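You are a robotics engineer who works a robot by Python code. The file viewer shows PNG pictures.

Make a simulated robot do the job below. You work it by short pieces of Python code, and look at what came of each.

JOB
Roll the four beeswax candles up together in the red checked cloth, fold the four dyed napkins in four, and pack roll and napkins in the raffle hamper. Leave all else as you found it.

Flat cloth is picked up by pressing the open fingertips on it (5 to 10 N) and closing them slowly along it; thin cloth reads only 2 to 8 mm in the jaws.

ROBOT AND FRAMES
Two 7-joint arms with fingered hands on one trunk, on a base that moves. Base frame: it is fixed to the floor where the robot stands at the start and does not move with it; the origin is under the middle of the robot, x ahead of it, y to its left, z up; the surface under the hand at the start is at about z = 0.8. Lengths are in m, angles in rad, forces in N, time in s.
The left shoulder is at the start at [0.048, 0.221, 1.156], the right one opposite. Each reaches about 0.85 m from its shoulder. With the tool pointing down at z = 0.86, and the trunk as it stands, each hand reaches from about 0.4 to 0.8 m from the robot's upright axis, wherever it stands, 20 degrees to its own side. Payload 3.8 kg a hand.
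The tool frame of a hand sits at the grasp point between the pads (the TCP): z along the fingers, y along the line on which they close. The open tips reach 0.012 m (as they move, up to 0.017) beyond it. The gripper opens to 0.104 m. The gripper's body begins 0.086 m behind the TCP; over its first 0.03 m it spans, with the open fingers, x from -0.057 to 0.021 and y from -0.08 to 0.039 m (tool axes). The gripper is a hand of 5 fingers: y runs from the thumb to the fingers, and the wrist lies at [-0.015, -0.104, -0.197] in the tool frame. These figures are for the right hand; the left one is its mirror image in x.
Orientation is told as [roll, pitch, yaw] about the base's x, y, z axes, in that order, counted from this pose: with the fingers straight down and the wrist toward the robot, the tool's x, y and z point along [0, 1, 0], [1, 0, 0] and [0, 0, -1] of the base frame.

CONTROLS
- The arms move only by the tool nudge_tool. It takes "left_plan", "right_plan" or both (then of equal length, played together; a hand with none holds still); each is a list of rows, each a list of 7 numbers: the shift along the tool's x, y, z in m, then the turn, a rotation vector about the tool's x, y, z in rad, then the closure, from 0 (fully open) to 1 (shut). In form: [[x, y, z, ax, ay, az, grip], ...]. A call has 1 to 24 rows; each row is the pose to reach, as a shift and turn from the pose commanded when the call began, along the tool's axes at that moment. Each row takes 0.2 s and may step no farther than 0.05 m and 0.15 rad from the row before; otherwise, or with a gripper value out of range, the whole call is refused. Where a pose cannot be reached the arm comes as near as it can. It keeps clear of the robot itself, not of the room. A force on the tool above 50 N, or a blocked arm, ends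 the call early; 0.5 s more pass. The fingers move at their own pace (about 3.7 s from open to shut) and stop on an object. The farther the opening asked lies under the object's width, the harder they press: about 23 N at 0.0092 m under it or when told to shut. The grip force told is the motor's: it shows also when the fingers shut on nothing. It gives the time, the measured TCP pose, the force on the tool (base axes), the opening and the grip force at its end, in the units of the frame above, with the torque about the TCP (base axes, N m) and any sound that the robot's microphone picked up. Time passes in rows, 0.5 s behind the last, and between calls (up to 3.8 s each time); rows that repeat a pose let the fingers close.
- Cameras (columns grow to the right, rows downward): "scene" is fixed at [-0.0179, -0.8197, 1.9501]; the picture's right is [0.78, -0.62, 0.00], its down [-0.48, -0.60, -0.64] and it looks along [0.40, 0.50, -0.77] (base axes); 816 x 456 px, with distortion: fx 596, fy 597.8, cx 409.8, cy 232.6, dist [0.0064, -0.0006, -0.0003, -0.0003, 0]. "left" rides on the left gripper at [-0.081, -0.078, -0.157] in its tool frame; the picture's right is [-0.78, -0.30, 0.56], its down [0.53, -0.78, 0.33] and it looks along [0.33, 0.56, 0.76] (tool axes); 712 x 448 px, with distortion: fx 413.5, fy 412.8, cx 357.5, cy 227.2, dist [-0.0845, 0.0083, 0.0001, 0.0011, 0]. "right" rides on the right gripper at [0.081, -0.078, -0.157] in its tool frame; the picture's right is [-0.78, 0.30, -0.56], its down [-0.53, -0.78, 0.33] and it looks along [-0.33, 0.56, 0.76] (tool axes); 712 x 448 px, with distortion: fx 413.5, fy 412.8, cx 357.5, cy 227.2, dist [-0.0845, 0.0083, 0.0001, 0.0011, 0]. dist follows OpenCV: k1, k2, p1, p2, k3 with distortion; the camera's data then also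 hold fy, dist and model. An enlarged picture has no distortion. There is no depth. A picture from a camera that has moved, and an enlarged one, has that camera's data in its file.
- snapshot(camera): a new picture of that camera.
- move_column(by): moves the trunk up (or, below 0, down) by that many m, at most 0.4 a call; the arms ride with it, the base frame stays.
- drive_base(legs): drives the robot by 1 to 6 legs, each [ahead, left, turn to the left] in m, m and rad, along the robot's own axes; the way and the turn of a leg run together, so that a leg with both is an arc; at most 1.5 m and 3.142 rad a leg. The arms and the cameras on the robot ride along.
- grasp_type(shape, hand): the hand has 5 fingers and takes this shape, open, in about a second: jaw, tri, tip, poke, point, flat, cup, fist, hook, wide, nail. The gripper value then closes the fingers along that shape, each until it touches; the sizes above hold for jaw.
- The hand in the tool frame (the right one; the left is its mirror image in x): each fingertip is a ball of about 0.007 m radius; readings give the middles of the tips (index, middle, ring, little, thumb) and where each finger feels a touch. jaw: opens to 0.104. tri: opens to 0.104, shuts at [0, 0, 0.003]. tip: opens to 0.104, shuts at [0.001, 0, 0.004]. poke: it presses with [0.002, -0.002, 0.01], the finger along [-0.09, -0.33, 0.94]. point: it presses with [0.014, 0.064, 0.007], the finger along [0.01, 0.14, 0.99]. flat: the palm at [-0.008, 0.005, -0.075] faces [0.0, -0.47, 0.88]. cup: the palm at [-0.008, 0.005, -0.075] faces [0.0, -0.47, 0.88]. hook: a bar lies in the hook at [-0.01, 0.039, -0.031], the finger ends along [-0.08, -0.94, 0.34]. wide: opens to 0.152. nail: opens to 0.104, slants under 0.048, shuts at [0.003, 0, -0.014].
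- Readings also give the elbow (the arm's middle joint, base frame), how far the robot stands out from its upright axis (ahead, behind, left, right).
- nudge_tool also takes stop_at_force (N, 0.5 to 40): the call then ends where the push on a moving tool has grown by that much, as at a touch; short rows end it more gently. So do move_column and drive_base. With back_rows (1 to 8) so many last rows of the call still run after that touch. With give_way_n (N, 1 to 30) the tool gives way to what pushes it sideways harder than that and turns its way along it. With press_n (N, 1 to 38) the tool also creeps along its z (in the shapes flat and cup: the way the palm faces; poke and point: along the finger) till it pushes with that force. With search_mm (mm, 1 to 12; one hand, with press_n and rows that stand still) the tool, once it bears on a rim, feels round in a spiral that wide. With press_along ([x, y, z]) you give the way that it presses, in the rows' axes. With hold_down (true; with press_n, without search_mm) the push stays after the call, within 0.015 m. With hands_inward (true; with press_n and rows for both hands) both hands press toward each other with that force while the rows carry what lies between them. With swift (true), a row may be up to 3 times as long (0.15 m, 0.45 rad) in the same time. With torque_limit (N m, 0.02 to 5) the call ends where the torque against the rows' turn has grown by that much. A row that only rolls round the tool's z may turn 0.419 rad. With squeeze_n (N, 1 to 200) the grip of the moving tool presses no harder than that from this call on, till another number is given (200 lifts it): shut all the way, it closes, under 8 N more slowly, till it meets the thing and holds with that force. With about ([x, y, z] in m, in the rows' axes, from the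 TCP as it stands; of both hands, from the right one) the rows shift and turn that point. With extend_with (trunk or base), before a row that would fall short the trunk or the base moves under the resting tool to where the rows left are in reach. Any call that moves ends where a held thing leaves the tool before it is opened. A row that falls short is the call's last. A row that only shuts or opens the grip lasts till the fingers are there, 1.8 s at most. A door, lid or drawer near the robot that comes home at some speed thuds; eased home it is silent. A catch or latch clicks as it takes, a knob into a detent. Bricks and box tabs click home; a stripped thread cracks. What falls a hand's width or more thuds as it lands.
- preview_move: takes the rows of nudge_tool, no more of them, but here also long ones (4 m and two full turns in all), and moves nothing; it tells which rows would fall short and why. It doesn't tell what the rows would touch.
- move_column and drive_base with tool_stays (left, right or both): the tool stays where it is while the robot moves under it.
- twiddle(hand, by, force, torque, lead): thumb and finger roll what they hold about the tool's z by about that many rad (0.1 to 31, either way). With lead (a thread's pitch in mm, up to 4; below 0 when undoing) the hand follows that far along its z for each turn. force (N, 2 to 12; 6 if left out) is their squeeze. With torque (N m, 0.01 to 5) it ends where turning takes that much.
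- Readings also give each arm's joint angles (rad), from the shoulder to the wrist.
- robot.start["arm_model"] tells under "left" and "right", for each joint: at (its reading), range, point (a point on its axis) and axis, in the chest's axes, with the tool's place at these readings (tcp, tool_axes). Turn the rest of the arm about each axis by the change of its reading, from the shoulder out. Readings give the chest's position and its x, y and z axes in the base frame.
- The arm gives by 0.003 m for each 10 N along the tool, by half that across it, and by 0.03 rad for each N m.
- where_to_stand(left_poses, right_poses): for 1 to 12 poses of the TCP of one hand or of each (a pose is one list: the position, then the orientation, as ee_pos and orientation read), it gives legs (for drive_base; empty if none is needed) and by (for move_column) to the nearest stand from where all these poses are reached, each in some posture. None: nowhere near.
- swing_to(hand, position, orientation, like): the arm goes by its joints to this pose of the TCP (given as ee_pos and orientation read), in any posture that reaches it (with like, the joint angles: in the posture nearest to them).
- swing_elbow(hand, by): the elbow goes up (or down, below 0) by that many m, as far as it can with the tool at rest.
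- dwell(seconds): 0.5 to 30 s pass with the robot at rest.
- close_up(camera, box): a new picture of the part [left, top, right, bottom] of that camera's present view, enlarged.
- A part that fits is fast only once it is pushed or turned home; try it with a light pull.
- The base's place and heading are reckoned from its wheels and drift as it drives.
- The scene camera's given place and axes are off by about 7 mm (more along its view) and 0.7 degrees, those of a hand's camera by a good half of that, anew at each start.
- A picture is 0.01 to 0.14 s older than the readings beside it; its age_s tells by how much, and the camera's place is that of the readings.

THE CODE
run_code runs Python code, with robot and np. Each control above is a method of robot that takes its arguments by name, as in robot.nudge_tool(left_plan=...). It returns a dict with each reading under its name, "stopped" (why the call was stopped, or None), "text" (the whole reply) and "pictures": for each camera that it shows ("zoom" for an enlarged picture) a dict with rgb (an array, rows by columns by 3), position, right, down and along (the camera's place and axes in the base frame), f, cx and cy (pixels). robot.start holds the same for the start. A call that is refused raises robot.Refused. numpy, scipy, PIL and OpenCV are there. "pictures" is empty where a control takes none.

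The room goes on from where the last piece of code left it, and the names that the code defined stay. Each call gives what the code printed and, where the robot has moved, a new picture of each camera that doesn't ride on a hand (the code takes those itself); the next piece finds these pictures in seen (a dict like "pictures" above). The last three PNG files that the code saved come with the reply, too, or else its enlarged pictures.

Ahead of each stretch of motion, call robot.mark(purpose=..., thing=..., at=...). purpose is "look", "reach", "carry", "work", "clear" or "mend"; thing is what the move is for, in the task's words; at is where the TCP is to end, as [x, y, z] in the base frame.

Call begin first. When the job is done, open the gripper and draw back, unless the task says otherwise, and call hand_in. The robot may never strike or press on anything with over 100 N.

Request:
begin()

```text
The code runs in /workdir/runs/start0.
t: 0.0
left_ee_pos: [0.5353, -0.0597, 0.9869]
left_orientation: [-0.007, -0.004, 0.006]
left_ft_force: [0.0, 0.0, 0.0]
left_torque: [0.0, 0.0, 0.0]
left_finger_gap: 0.1037
left_gripper_force: 0.0
left_shape: jaw
left_fingertips: [[-0.0065, 0.0577, 0.0034], [0.0107, 0.0587, 0.0037], [0.0284, 0.0603, 0.0], [0.0423, 0.0573, -0.019], [0.0001, -0.0587, 0.0014]]
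left_joint angles: [1.682, 0.272, -1.484, 1.648, -2.22, 1.517, -1.77]
left_elbow: [0.3369, 0.2711, 1.152]
right_ee_pos: [0.4044, -0.4374, 0.9447]
right_orientation: [-0.003, 0.011, 0.003]
right_ft_force: [0.0, 0.0, 0.0]
right_torque: [0.0, 0.0, 0.0]
right_finger_gap: 0.1037
right_gripper_force: 0.1
right_shape: jaw
right_fingertips: [[0.0059, 0.0578, 0.0028], [-0.0104, 0.0589, 0.0043], [-0.0279, 0.0591, 0.0002], [-0.0435, 0.0562, -0.0189], [-0.0001, -0.0586, 0.0019]]
right_joint angles: [-0.234, 0.888, 0.696, 2.168, 1.051, -1.45, 0.099]
right_elbow: [0.008, -0.4602, 0.9889]
trunk travel left (down, up): [-0.233, 0.223]
robot x, y, heading: [-0.0002, -0.001, 0.004]
stands out: [0.61, 0.32, 0.33, 0.53]
chest position: [0.0084, -0.0001, 1.1656]
chest axes: [[0.9913, 0.0, -0.1317], [0.0, 1.0, 0.0001], [0.1317, -0.0001, 0.9913]]
at 0 s; pictures: scene
```

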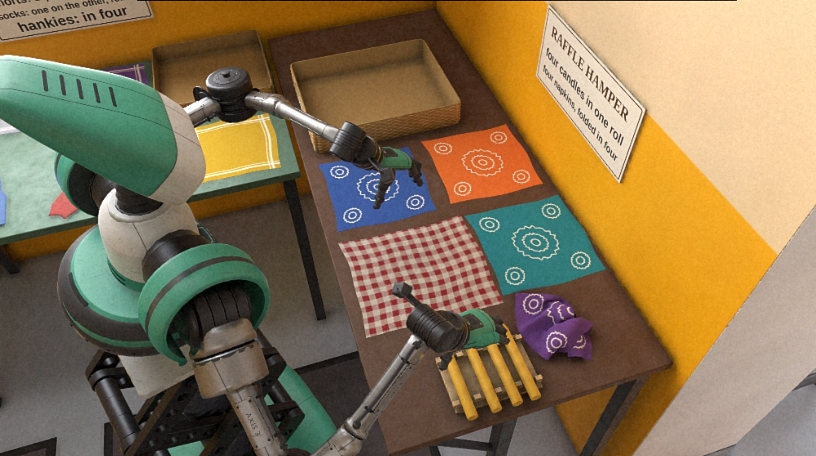

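```python
from PIL import Image
import cv2, json
print(robot.start.keys())
print(robot.start['arm_model'])
S0=robot.start['pictures']['scene']
print({k:v for k,v in S0.items() if k!='rgb'})
def save(p,name,scale=1):
    im=Image.fromarray(np.asarray(p['rgb']).astype(np.uint8))
    if scale!=1: im=im.resize((int(im.width*scale),int(im.height*scale)),Image.LANCZOS)
    im.save(name)
L0=robot.snapshot(camera='left')['pictures']['left']
R0=robot.snapshot(camera='right')['pictures']['right']
save(L0,'l.png',1.5);save(R0,'r.png',1.5)
Z=robot.close_up(camera='scene',box=[280,20,690,456])['pictures']['zoom']
print({k:v for k,v in Z.items() if k!='rgb'},Z['rgb'].shape)
save(Z,'z.png',2)
```

```text
dict_keys(['stopped', 'text', 't', 'left_ee_pos', 'left_orientation', 'left_ft_force', 'left_torque', 'left_finger_gap', 'left_gripper_force', 'left_shape', 'left_fingertips', 'left_joint angles', 'left_elbow', 'right_ee_pos', 'right_orientation', 'right_ft_force', 'right_torque', 'right_finger_gap', 'right_gripper_force', 'right_shape', 'right_fingertips', 'right_joint angles', 'right_elbow', 'trunk travel left (down, up)', 'robot x, y, heading', 'stands out', 'chest position', 'chest axes', 'pictures', 'arm_model'])
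{'left': {'at': [1.68197, 0.2721, -1.4837, 1.64724, -2.21971, 1.51617, -1.76889], 'range': [[-1.15192, 2.96706], [-0.40143, 2.56563], [-2.56563, 2.56563], [0.03491, 2.51327], [-2.86234, 2.86234], [-2.00713, 2.00713], [-3.00197, 3.00197]], 'point': [[0.0404, 0.1522, -0.0047], [0.0404, 0.2212, -0.0047], [0.1242, 0.2448, 0.0046], [0.3275, 0.2713, 0.03], [0.3755, 0.1745, 0.0447], [0.4162, -0.0434, 0.0688], [0.4549, -0.0436, 0.0297]], 'axis': [[0.0, -1.0, 0.0001], [-0.1112, 0.0001, 0.9938], [-0.9572, -0.2688, -0.1071], [0.134, -0.084, -0.9874], [-0.1826, 0.9772, -0.1079], [0.6951, 0.2059, 0.6888], [-0.7043, 0.0027, 0.7099]], 'slides': [False, False, False, False, False, False, False], 'tcp': [0.5464, -0.0593, -0.1124], 'tool_axes': [[-0.0047, 1.0, -0.0084], [0.9908, 0.0058, 0.1352], [0.1352, -0.0077, -0.9908]]}, 'right': {'at': [-0.2337, 0.88837, 0.69691, 2.16857, 1.04982, -1.44985, 0.09913], 'range': [[-1.15192, 2.96706], [-0.40143, 2.56563], [-2.56563, 2.56563], [0.03491, 2.51327], [-2.86234, 2.86234], [-2.00713, 2.00713], [-3.00197, 3.00197]], 'point': [[0.0404, -0.1519, -0.0047], [0.0404, -0.221, -0.0047], [0.0276, -0.289, -0.0584], [0.0232, -0.4596, -0.1748], [0.1173, -0.4746, -0.1217], [0.2944, -0.4518, 0.0119], [0.3326, -0.4518, -0.0277]], 'axis': [[0.0, -1.0, 0.0001], [-0.9729, 0.0, 0.2314], [-0.1459, -0.7761, -0.6135], [-0.4868, -0.4835, 0.7275], [0.794, 0.1022, 0.5992], [0.0735, -0.9947, 0.0723], [0.6948, -0.0009, -0.7192]], 'slides': [False, False, False, False, False, False, False], 'tcp': [0.4221, -0.4371, -0.1712], 'tool_axes': [[-0.0024, 1.0, -0.0036], [0.9925, 0.0028, 0.122], [0.122, -0.0032, -0.9925]]}}
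{'position': array([-0.0179, -0.8197,  1.9501]), 'right': array([ 0.7809, -0.6246,  0.    ]), 'down': array([-0.4793, -0.5993, -0.6412]), 'along': array([ 0.4005,  0.5007, -0.7674]), 'f': 596.0, 'cx': 409.8, 'cy': 232.6, 'fy': 597.8, 'dist': array([ 0.0064, -0.0006, -0.0003, -0.0003,  0.    ]), 'model': 'radial', 'age_s': 0.035}
{'position': array([-0.0179, -0.8197,  1.9501]), 'right': array([ 0.7809, -0.6246,  0.    ]), 'down': array([-0.4793, -0.5993, -0.6412]), 'along': array([ 0.4005,  0.5007, -0.7674]), 'f': 621.1, 'cx': 381.5, 'cy': 220.6, 'age_s': 0.035} (453, 816, 3)
at 0 s; pictures: l.png, r.png, z.png
```

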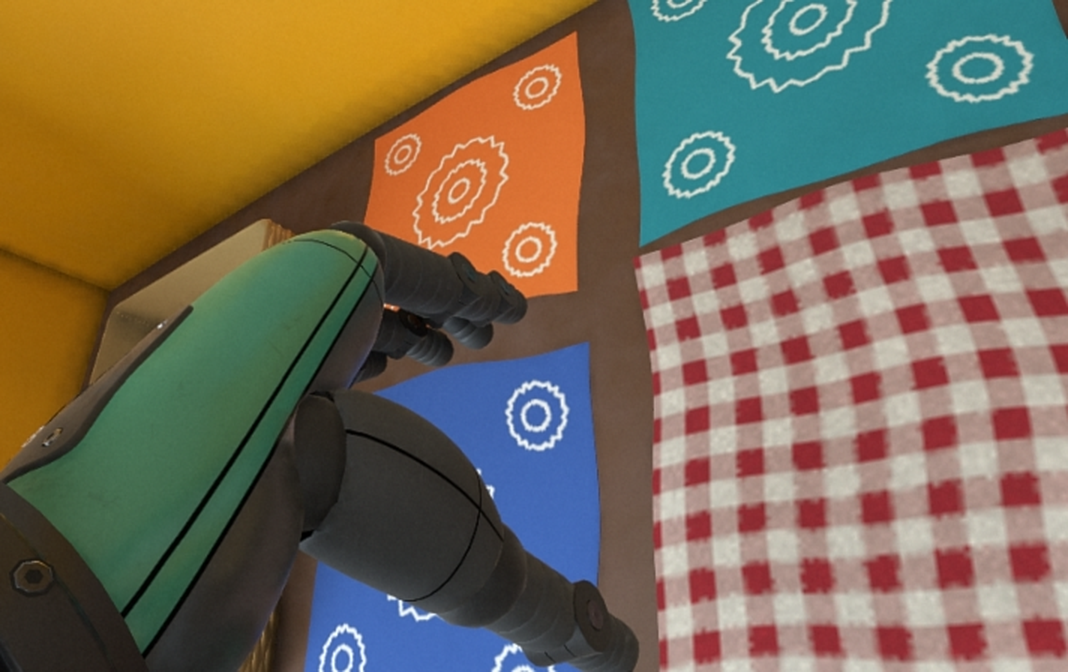

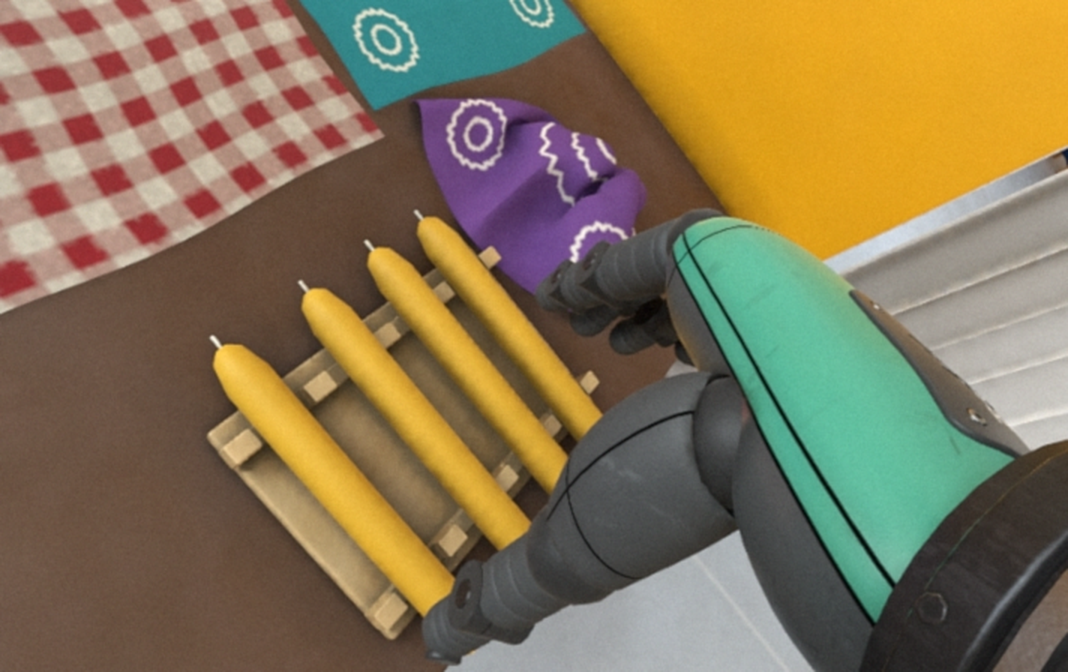

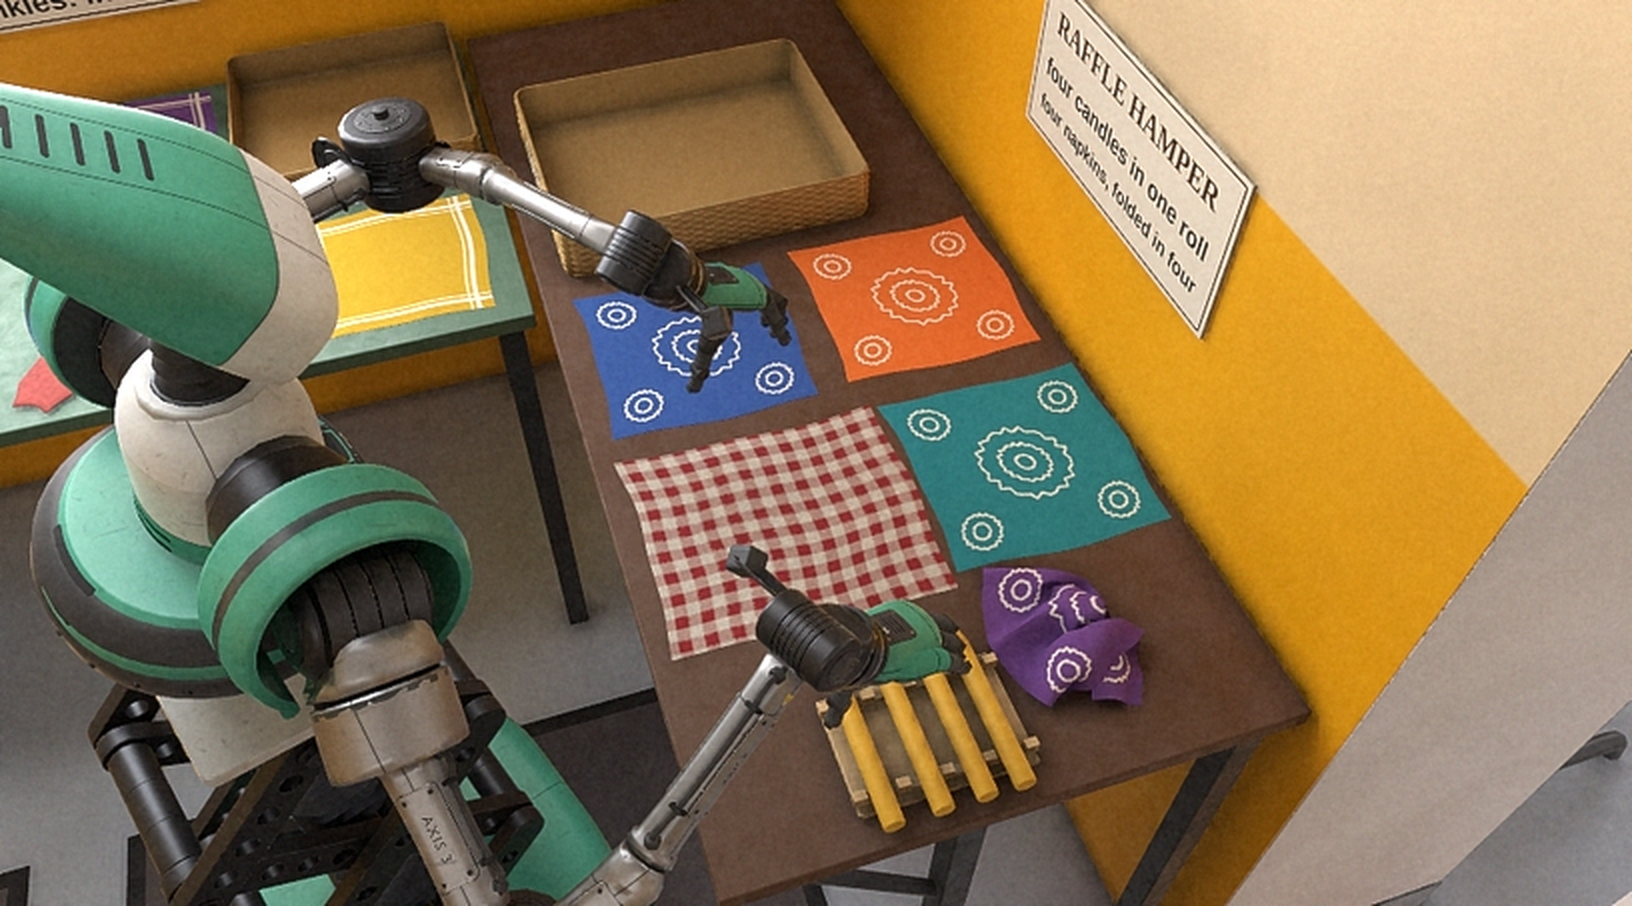

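```python
from PIL import ImageDraw
def camK(p):
    return np.array([[p['f'],0,p['cx']],[0,p.get('fy',p['f']),p['cy']],[0,0,1.]]), np.array(p.get('dist',np.zeros(5)),float)
def camR(p): return np.array([p['right'],p['down'],p['along']],float)
def proj(p,P):
    P=np.asarray(P,float); sh=P.shape[:-1]
    c=(P.reshape(-1,3)-np.array(p['position']))@camR(p).T
    K,d=camK(p)
    x=c[:,0]/c[:,2];y=c[:,1]/c[:,2];r2=x*x+y*y
    k=1+d[0]*r2+d[1]*r2*r2
    xd=x*k+2*d[2]*x*y+d[3]*(r2+2*x*x); yd=y*k+d[2]*(r2+2*y*y)+2*d[3]*x*y
    u=K[0,0]*xd+K[0,2]; v=K[1,1]*yd+K[1,2]
    bad=(c[:,2]<0.02)|(r2>2.5)
    u[bad]=-1e4;v[bad]=-1e4
    return np.stack([u,v],-1).reshape(sh+(2,))
def ray(p,uv):
    K,d=camK(p)
    n=cv2.undistortPoints(np.array([[uv]],float),K,d)[0,0]
    r=camR(p).T@np.array([n[0],n[1],1]); return r/np.linalg.norm(r)
def bp(p,uv,z=0.8):
    r=ray(p,uv);o=np.array(p['position']); return o+r*(z-o[2])/r[2]
def tri(obs):
    A=np.zeros((3,3));b=np.zeros(3)
    for p,uv in obs:
        r=ray(p,uv);M=np.eye(3)-np.outer(r,r);A+=M;b+=M@np.array(p['position'])
    X=np.linalg.solve(A,b)
    return X,[np.round(proj(p,X)-uv,1) for p,uv in obs]
def ortho(p,xr,yr,z=0.8,res=0.001,name=None,grid=0.05):
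    # image up = +x, image left = +y
    xs=np.arange(xr[1],xr[0],-res);ys=np.arange(yr[1],yr[0],-res)
    X,Y=np.meshgrid(xs,ys,indexing='ij')
    uv=proj(p,np.stack([X,Y,np.full_like(X,z)],-1)).astype(np.float32)
    im=cv2.remap(np.asarray(p['rgb']).astype(np.uint8),uv[...,0],uv[...,1],cv2.INTER_CUBIC)
    I=Image.fromarray(im)
    if grid:
        d=ImageDraw.Draw(I,'RGBA')
        for x in np.arange(np.ceil(xr[0]/grid)*grid,xr[1],grid):
            r=(xr[1]-x)/res; d.line([(0,r),(I.width,r)],fill=(255,255,255,70)); d.text((2,r-11),'%.2f'%x,fill=(255,255,0,255))
        for y in np.arange(np.ceil(yr[0]/grid)*grid,yr[1],grid):
            c=(yr[1]-y)/res; d.line([(c,0),(c,I.height)],fill=(255,255,255,70)); d.text((c+2,2),'%.2f'%y,fill=(255,255,0,255))
    if name: I.save(name)
    return I
ortho(Z,(0.1,1.15),(-0.75,0.75),name='o.png')
ortho(L0,(0.3,1.1),(-0.5,0.3),name='ol.png')
ortho(R0,(0.2,1.0),(-0.75,0.05),name='or.png')
```

```text
at 0 s; pictures: o.png, ol.png, or.png
```

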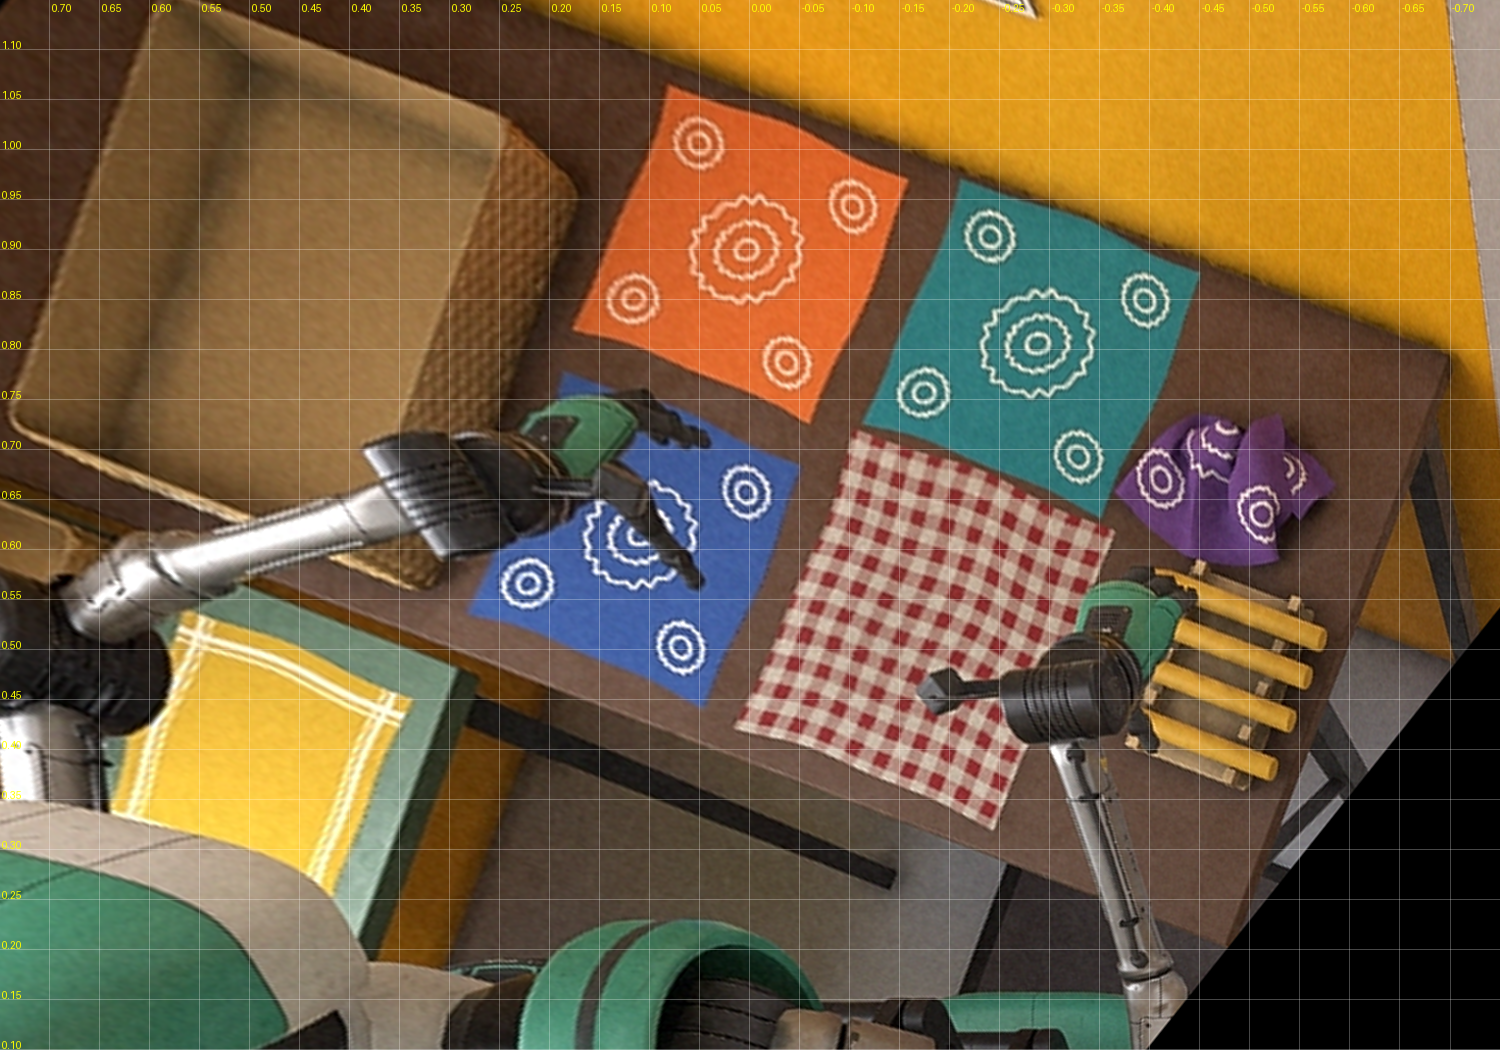

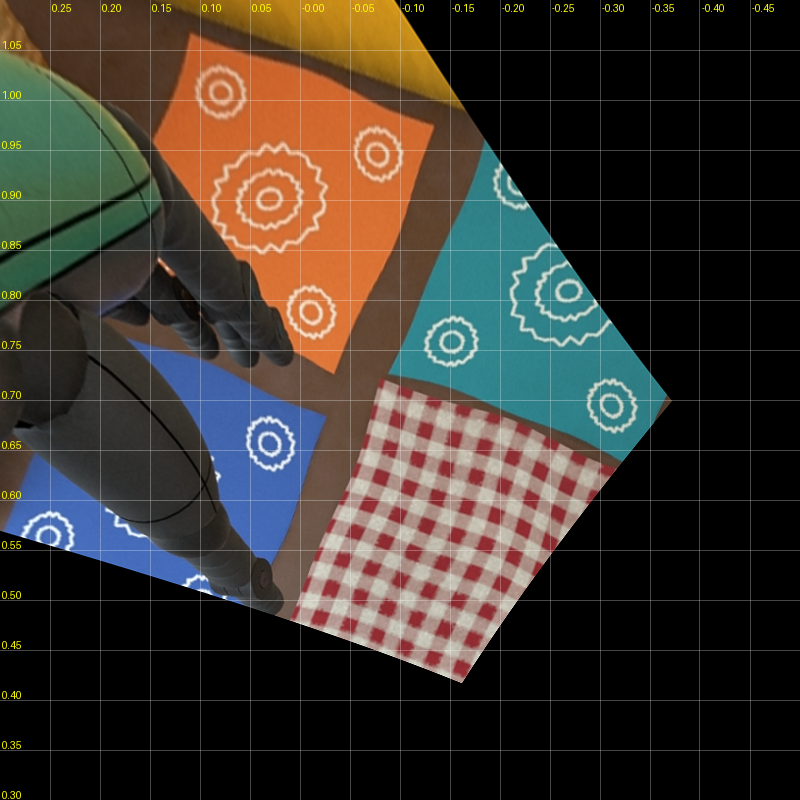

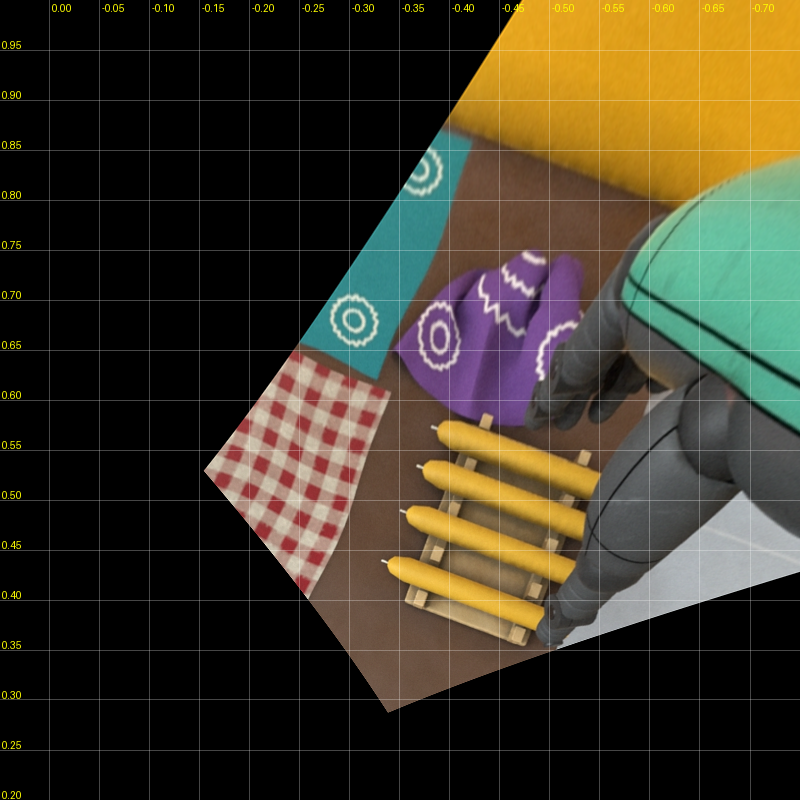

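```python
def zoom(box,name=None,scale=1.5,cam='scene'):
    p=robot.close_up(camera=cam,box=[int(b) for b in box])['pictures']['zoom']
    if name: save(p,name,scale)
    return p
Z1=zoom([420,280,620,420],'z1.png',1.8)
Z2=zoom([270,20,490,160],'z2.png',1.8)
Z3=zoom([0,200,460,456],'z3.png',1.8)
```

```text
at 0 s; pictures: z1.png, z2.png, z3.png
```

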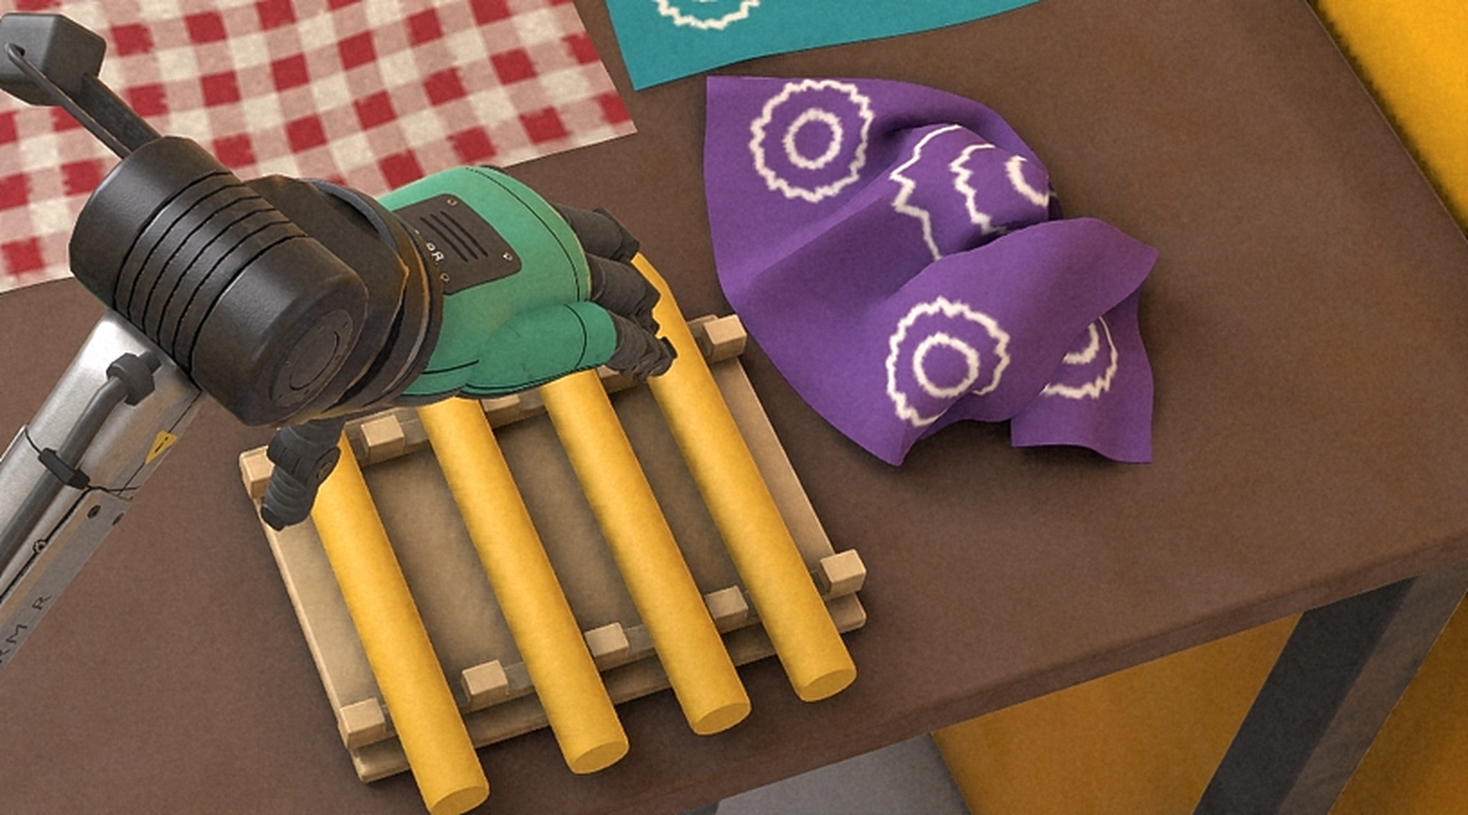

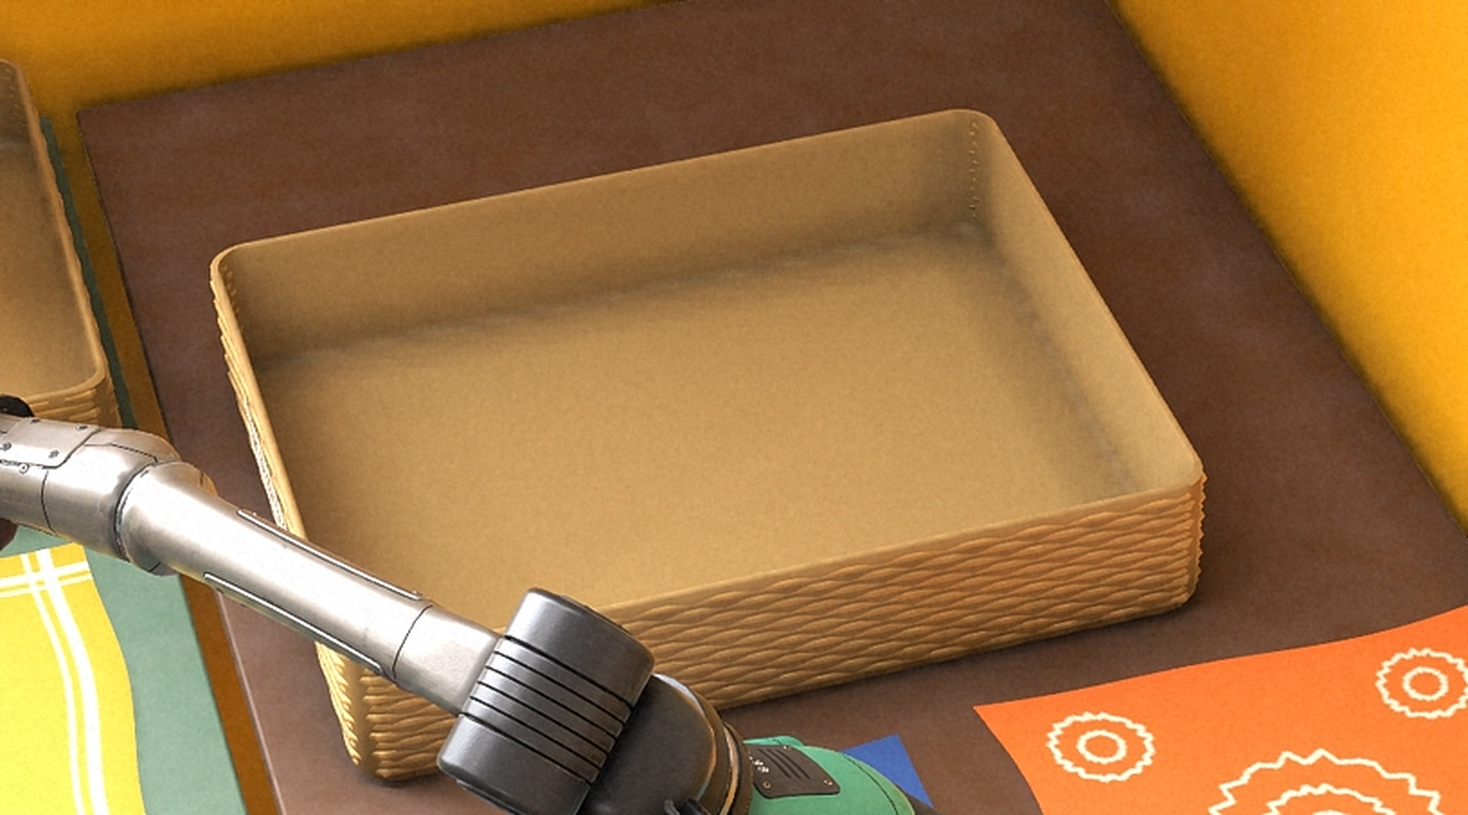

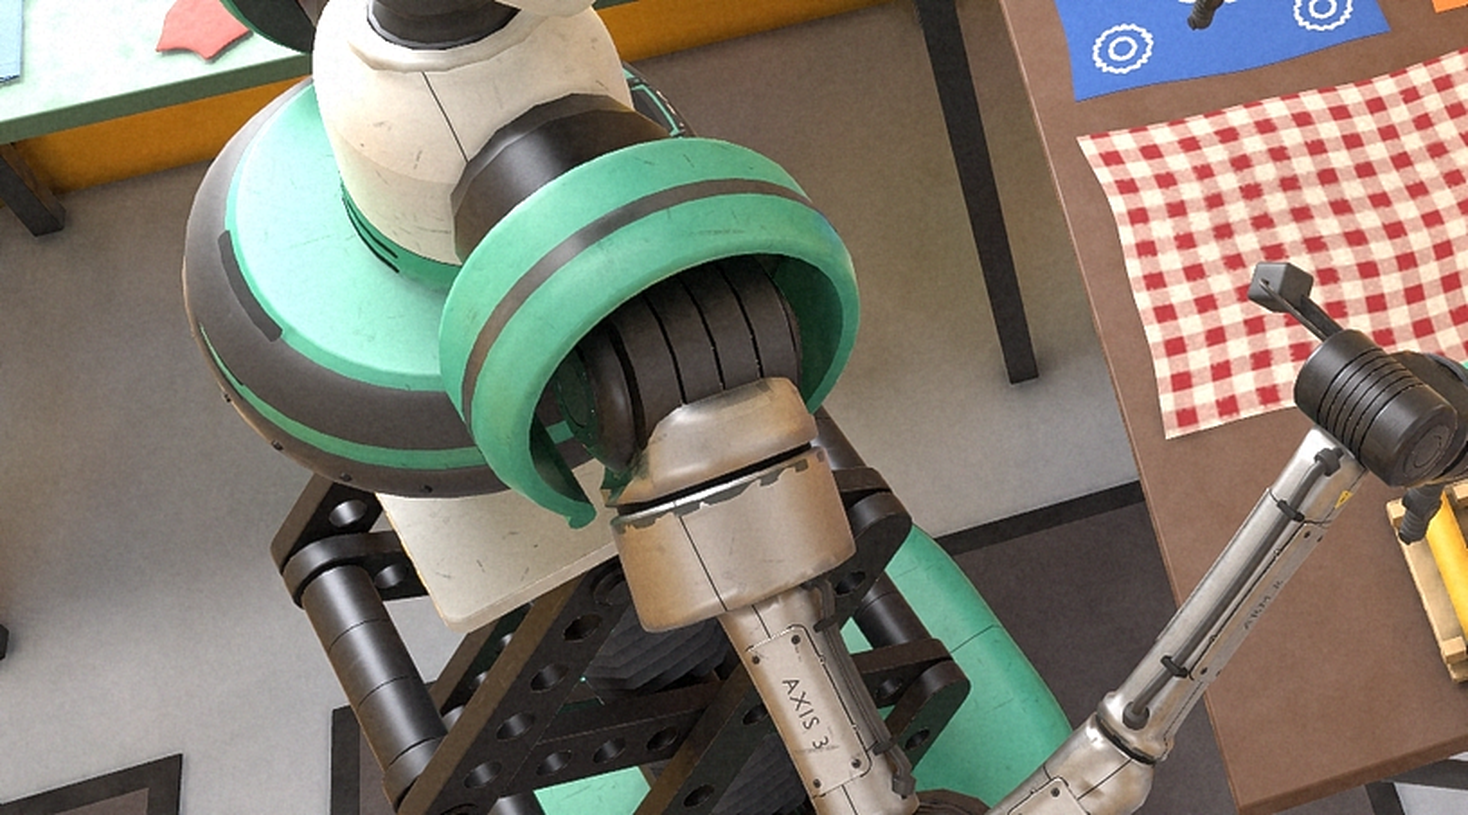

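```python
from scipy.spatial.transform import Rotation as Rot
R_ZERO=np.array([[0,1,0],[1,0,0],[0,0,-1.]]).T
def Rof(o): return Rot.from_euler('xyz',o).as_matrix()@R_ZERO
def oof(R): return Rot.from_matrix(R@R_ZERO.T).as_euler('xyz')
st=dict(robot.start)
def tips(st,h): return np.array(st[h+'_ee_pos'])+np.array(st[h+'_fingertips'])@Rof(st[h+'_orientation']).T
def overlay(p,pts,name,scale=1.5,r=4):
    im=Image.fromarray(np.asarray(p['rgb']).astype(np.uint8)); im=im.resize((int(im.width*scale),int(im.height*scale)),Image.LANCZOS)
    d=ImageDraw.Draw(im)
    for i,q in enumerate(proj(p,np.array(pts))):
        q=(q+0.5)*scale-0.5
        d.ellipse([q[0]-r,q[1]-r,q[0]+r,q[1]+r],outline=(255,0,255));d.text((q[0]+r+1,q[1]),str(i),fill=(0,255,255))
    im.save(name)
Z4=zoom([330,150,466,226]); overlay(Z4,tips(st,'left'),'a.png')
Z5=zoom([420,300,556,376]); overlay(Z5,tips(st,'right'),'b.png')
overlay(R0,tips(st,'right'),'c.png')
print(proj(Z4,tips(st,'left'))*1.5,proj(Z5,tips(st,'right'))*1.5,Z4['f'])
```

```text
[[742.25907508 248.17778904]
 [702.99966271 210.72579869]
 [664.63955559 160.4827375 ]
 [620.56125037  82.74770838]
 [359.6553846  439.45801747]] [[519.72301169 244.53191382]
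 [574.37331117 296.36853835]
 [633.35698326 341.52849877]
 [685.05541313 353.23112599]
 [129.7690592  563.6891439 ]] 3562.8
at 0 s; pictures: a.png, b.png, c.png
```

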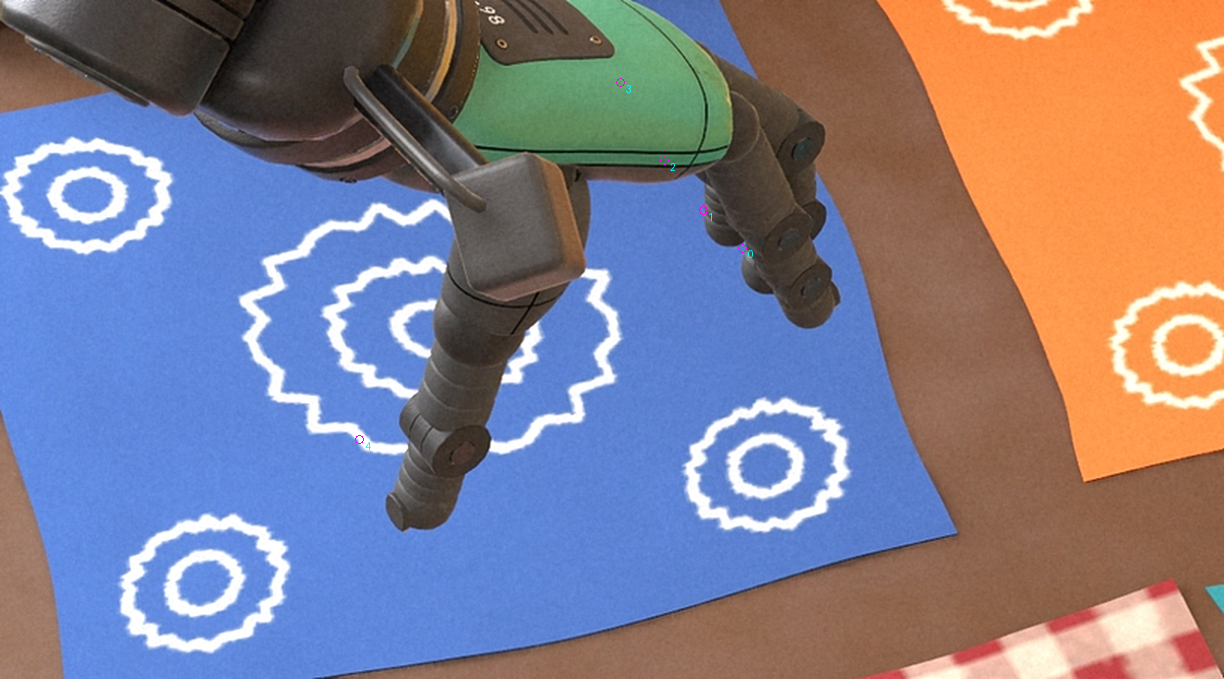

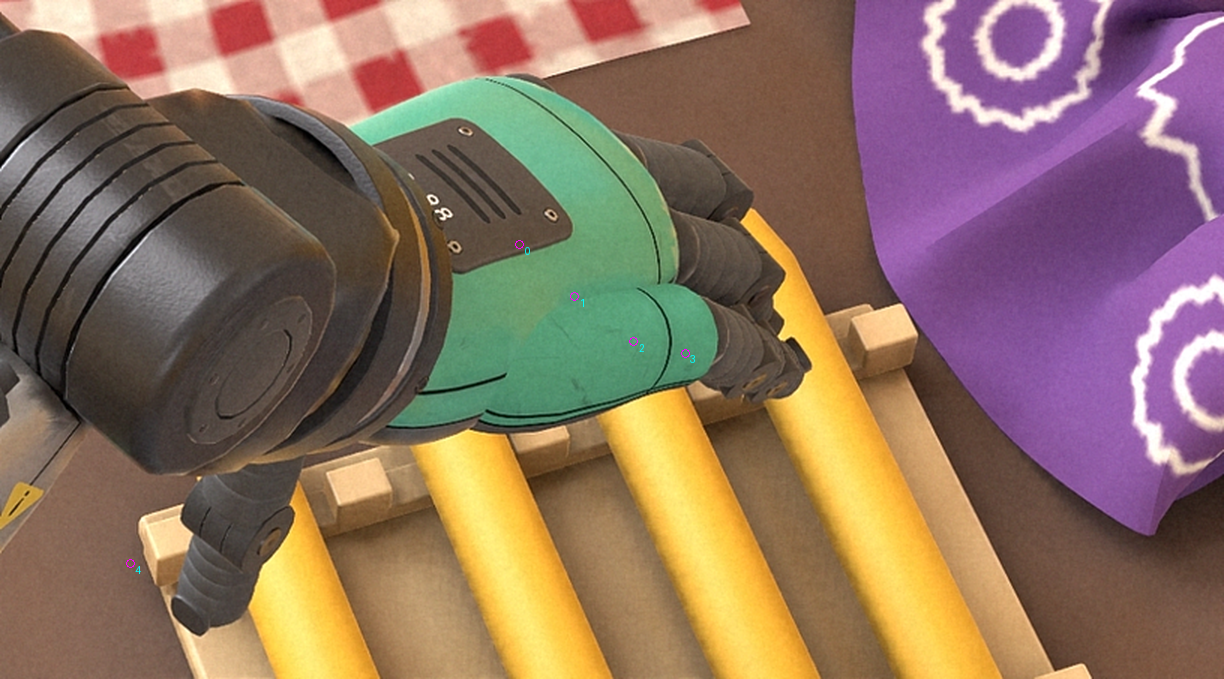

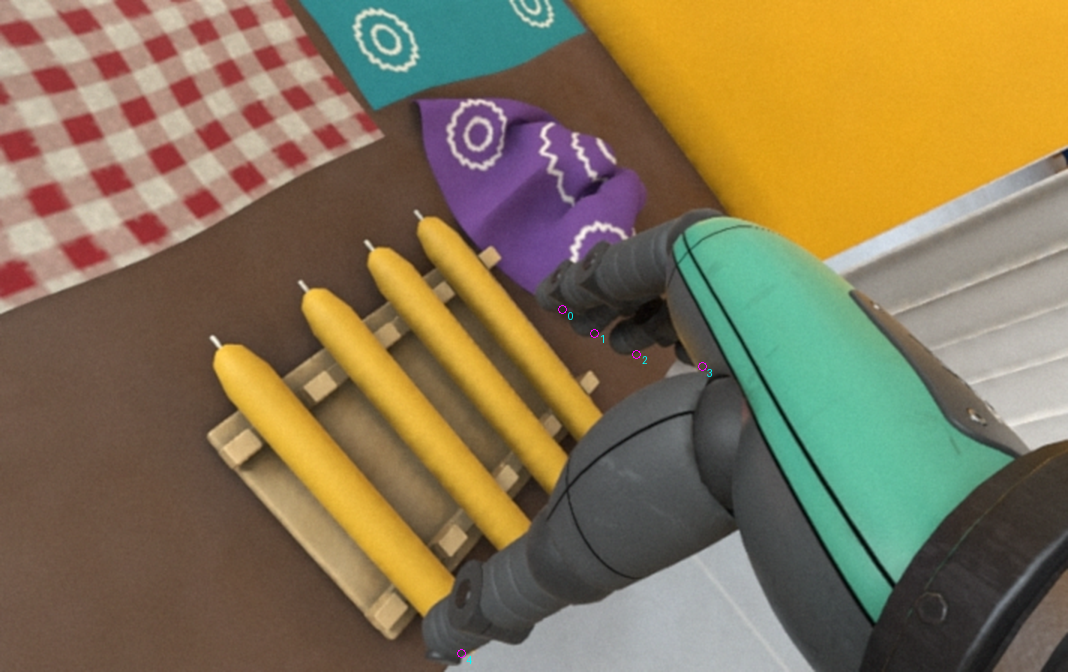

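```python
from scipy.optimize import least_squares
Za=zoom([400,110,620,300]); Zb=zoom([310,140,520,340]); Zc=zoom([400,230,620,350])
def patch(p,c,h,z=0.8):
    I=np.asarray(ortho(p,(c[0]-h,c[0]+h),(c[1]-h,c[1]+h),z=z,res=0.0005,grid=0)).astype(np.float32)
    return I
def match(pa,ca,pb,cb,h=0.022,s=0.012):
    A=patch(pa,ca,h);B=patch(pb,cb,h+s)
    g=lambda I:cv2.GaussianBlur(I.mean(2),(0,0),1.5)
    r=cv2.matchTemplate(g(B),g(A),cv2.TM_CCOEFF_NORMED); _,m,_,loc=cv2.minMaxLoc(r)
    return np.array([cb[0]+s-loc[1]*0.0005,cb[1]+s-loc[0]*0.0005]),m
pairs=[]
for pa,ca,pb,cb in [(Za,(1.006,0.051),L0,(1.007,0.079)),(Za,(0.943,-0.103),L0,(0.946,-0.078)),(Za,(0.899,0.003),L0,(0.901,0.030)),(Za,(0.787,-0.037),L0,(0.787,-0.011)),
  (Zb,(0.657,0.003),L0,(0.656,0.030)),(Za,(0.757,-0.174),L0,(0.758,-0.151)),(Za,(0.693,-0.328),L0,(0.694,-0.311)),(Za,(0.805,-0.288),L0,(0.808,-0.268)),
  (Zb,(0.70,-0.12),L0,(0.70,-0.097)),(Zb,(0.55,-0.09),L0,(0.55,-0.066)),(Zb,(0.48,-0.16),L0,(0.48,-0.14)),
  (Za,(0.693,-0.328),R0,(0.680,-0.305)),(Zc,(0.61,-0.35),R0,(0.60,-0.328)),(Zc,(0.60,-0.27),R0,(0.59,-0.247)),(Zc,(0.56,-0.24),R0,(0.55,-0.217))]:
    c,m=match(pa,ca,pb,cb); print(ca,np.round(c,4),np.round(c-ca,4),round(m,2))
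    if m>0.7: pairs.append((pa,proj(pa,[*ca,0.8]),'L' if pb is L0 else 'R',proj(pb,[*c,0.8])))
def corr(p,x):
    q=dict(p); R=camR(p).T; Rn=R@Rot.from_rotvec(x[3:6]).as_matrix()
    q['position']=np.array(p['position'])+R@x[:3]; q['right'],q['down'],q['along']=Rn.T
    return q
def un(uv,s=1.5): return (np.array(uv)+0.5)/s-0.5
tl=tips(st,'left');tr=tips(st,'right')
tipobs=[(Z4,un((808,303)),tl[0]),(Z4,un((420,505)),tl[4]),(Z4,un((765,270)),tl[1]),(Z5,un((207,605)),tr[4])]
hobs=[('R',un((554,295)),tr[0]),('R',un((447,638)),tr[4]),('R',un((586,320)),tr[1]),('L',un((511,306)),tl[0]),('L',un((476,335)),tl[1]),('L',un((436,348)),tl[2])]
def perp(p,uv,X):
    r=ray(p,uv);d=X-np.array(p['position']);return d-r*(d@r)
def resid(x):
    xs,xl,xr,z,dl,dr=x[:6],x[6:12],x[12:18],x[18],x[19:22],x[22:25]
    C={'L':corr(L0,xl),'R':corr(R0,xr)}
    C['L']['position']=C['L']['position']+dl;C['R']['position']=C['R']['position']+dr
    r=[]
    for pa,ua,k,ub in pairs: r+=list((bp(corr(pa,xs),ua,z)-bp(C[k],ub,z))[:2]/0.001)
    for i,(p,uv,X) in enumerate(tipobs): r+=list(perp(corr(p,xs),uv,X+(dl if i<3 else dr))/0.0012)
    for k,uv,X in hobs: r+=list(perp(C[k],uv,X+(dl if k=='L' else dr))/0.0012)
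    r+=list(xs/np.array([.005,.005,.009,.01,.01,.01]))+list(xl/np.array([.003,.003,.005,.006,.006,.006]))+list(xr/np.array([.003,.003,.005,.006,.006,.006]))+[(z-0.8)/0.01]+list(dl/0.0025)+list(dr/0.0025)
    return np.array(r)
x0=np.zeros(25);x0[18]=0.8
sol=least_squares(resid,x0,x_scale=0.01);X=sol.x
np.set_printoptions(precision=4,suppress=True,linewidth=160)
print(X[:6],X[6:12],X[12:18],X[18],X[19:22],X[22:],sep='\n');print(np.round(sol.fun,1))
```

```text
(1.006, 0.051) [1.007 0.08 ] [0.001 0.029] 0.95
(0.943, -0.103) [ 0.945  -0.0775] [0.002  0.0255] 0.96
(0.899, 0.003) [0.9   0.031] [0.001 0.028] 0.97
(0.787, -0.037) [ 0.787  -0.0105] [0.     0.0265] 0.98
(0.657, 0.003) [0.6555 0.03  ] [-0.0015  0.027 ] 0.97
(0.757, -0.174) [ 0.758 -0.151] [0.001 0.023] 0.98
(0.693, -0.328) [ 0.694  -0.3105] [0.001  0.0175] 0.97
(0.805, -0.288) [ 0.8075 -0.268 ] [0.0025 0.02  ] 0.74
(0.7, -0.12) [ 0.7   -0.096] [0.    0.024] 0.99
(0.55, -0.09) [ 0.5475 -0.066 ] [-0.0025  0.024 ] 0.99
(0.48, -0.16) [ 0.4765 -0.138 ] [-0.0035  0.022 ] 0.92
(0.693, -0.328) [ 0.6795 -0.303 ] [-0.0135  0.025 ] 0.93
(0.61, -0.35) [ 0.5985 -0.3255] [-0.0115  0.0245] 0.99
(0.6, -0.27) [ 0.5885 -0.2465] [-0.0115  0.0235] 0.99
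(0.56, -0.24) [ 0.5495 -0.2175] [-0.0105  0.0225] 0.99
[ 0.0004 -0.0037  0.0035  0.0053 -0.013   0.0047]
[ 0.0012  0.0005  0.0017  0.001  -0.0046  0.0069]
[ 0.0032  0.0044 -0.0015  0.0018  0.0013  0.0067]
0.7999678685616678
[-0.0022 -0.0012 -0.0036]
[0.0015 0.0006 0.0032]
[ 0.3  0.   0.3  0.1 -0.1 -0.3  0.2 -0.1 -0.2 -0.2 -0.2 -0.1 -0.   0.7 -0.2  0.1 -0.3  0.  -0.2  0.1 -0.  -0.2 -0.  -0.2  0.4  0.1  0.2 -0.   0.1  0.5 -0.9
  0.1 -0.5  0.7  0.2  0.5  0.1  0.1  0.1  0.5  0.3  0.3 -1.  -0.3 -0.7  0.5 -0.6  0.3 -0.7 -0.2 -0.5 -0.1 -0.2 -0.2  1.  -0.8  0.4 -0.3  0.7  0.2  0.1 -0.7
  0.4  0.5 -1.3  0.5  0.4  0.2  0.3  0.2 -0.8  1.2  1.1  1.5 -0.3  0.3  0.2  1.1 -0.  -0.9 -0.5 -1.5  0.6  0.2  1.3]
at 0 s; pictures: 010_zoom.png, 011_zoom.png, 012_zoom.png
```

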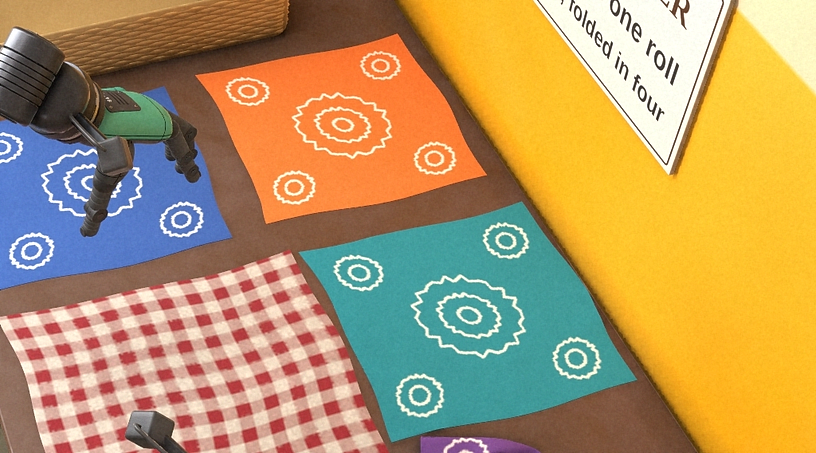

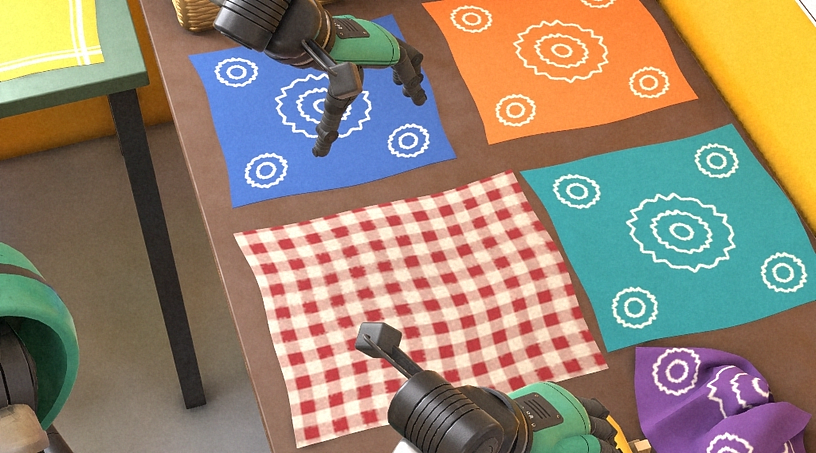

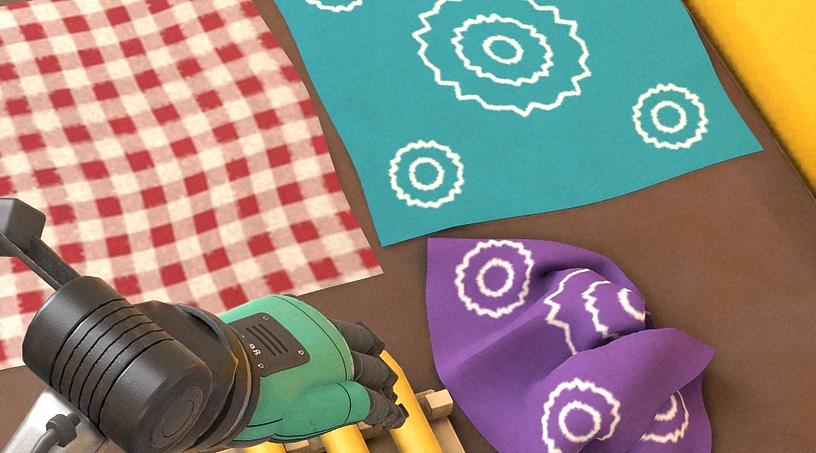

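```python
XS,XL,XR=X[:6].copy(),X[6:12].copy(),X[12:18].copy()
DL,DR=X[19:22].copy(),X[22:25].copy()
Z3c=corr(Z3,XS);Z2c=corr(Z2,XS);Z1c=corr(Z1,XS)
a=bp(Z3c,un((1243,808),1.8));b=bp(Z2c,un((80,112),1.8));c=bp(Z3c,un((1003,0),1.8))
print(a,b,c,np.degrees(np.arctan2(*(b-a)[:2])),np.degrees(np.arctan2(*(c-a)[:2])))
TH=-np.arctan2(*(b-a)[:2])
RT=Rot.from_euler('z',TH).as_matrix()   # table -> base
def T2B(P): return np.asarray(P,float)@RT.T
def B2T(P): return np.asarray(P,float)@RT
def tcam(p,cam='scene'):
    q=corr(p,{'scene':XS,'left':XL,'right':XR}[cam])
    for k in ('position','right','down','along'): q[k]=B2T(q[k])
    return q
print(TH,B2T(a),B2T(b))
ortho(tcam(Z),(0.25,1.1),(-0.45,1.0),name='o.png')
R0t=tcam(R0,'right');Z1t=tcam(Z1)
ortho(Z1t,(0.38,0.70),(-0.42,-0.12),z=0.83,res=0.0004,name='a.png',grid=0.02)
ortho(R0t,(0.38,0.70),(-0.42,-0.12),z=0.83,res=0.0004,name='b.png',grid=0.02)
print(tri([(Z1t,un((727,331),1.8)),(R0t,un((489,255)))]),tri([(Z1t,un((843,566),1.8)),(R0t,un((589,379)))]),tri([(Z1t,un((363,716),1.8)),(R0t,un((389,610)))]),tri([(Z1t,un((383,431),1.8)),(R0t,un((319,385)))]),sep='\n')
```

```text
[ 0.2023 -0.4567  0.8   ] [0.7388 0.9568 0.8   ] [0.4511 0.2021 0.8   ] 20.7851778604688 20.684952198102007
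-0.36276978927781106 [ 0.3512 -0.3552  0.8   ] [0.3512 1.1568 0.8   ]
(array([ 0.6858, -0.2058,  0.8153]), [array([-0.6,  1.9]), array([ 0.3, -1.4])])
(array([ 0.6851, -0.3054,  0.8168]), [array([-0.7,  1.4]), array([ 0.3, -1. ])])
(array([ 0.5039, -0.306 ,  0.8187]), [array([-1.6,  0.8]), array([ 1.2, -1.4])])
(array([ 0.5484, -0.2071,  0.8199]), [array([-1.6,  1.6]), array([ 1.2, -1.9])])
at 0 s; pictures: o.png, a.png, b.png
```

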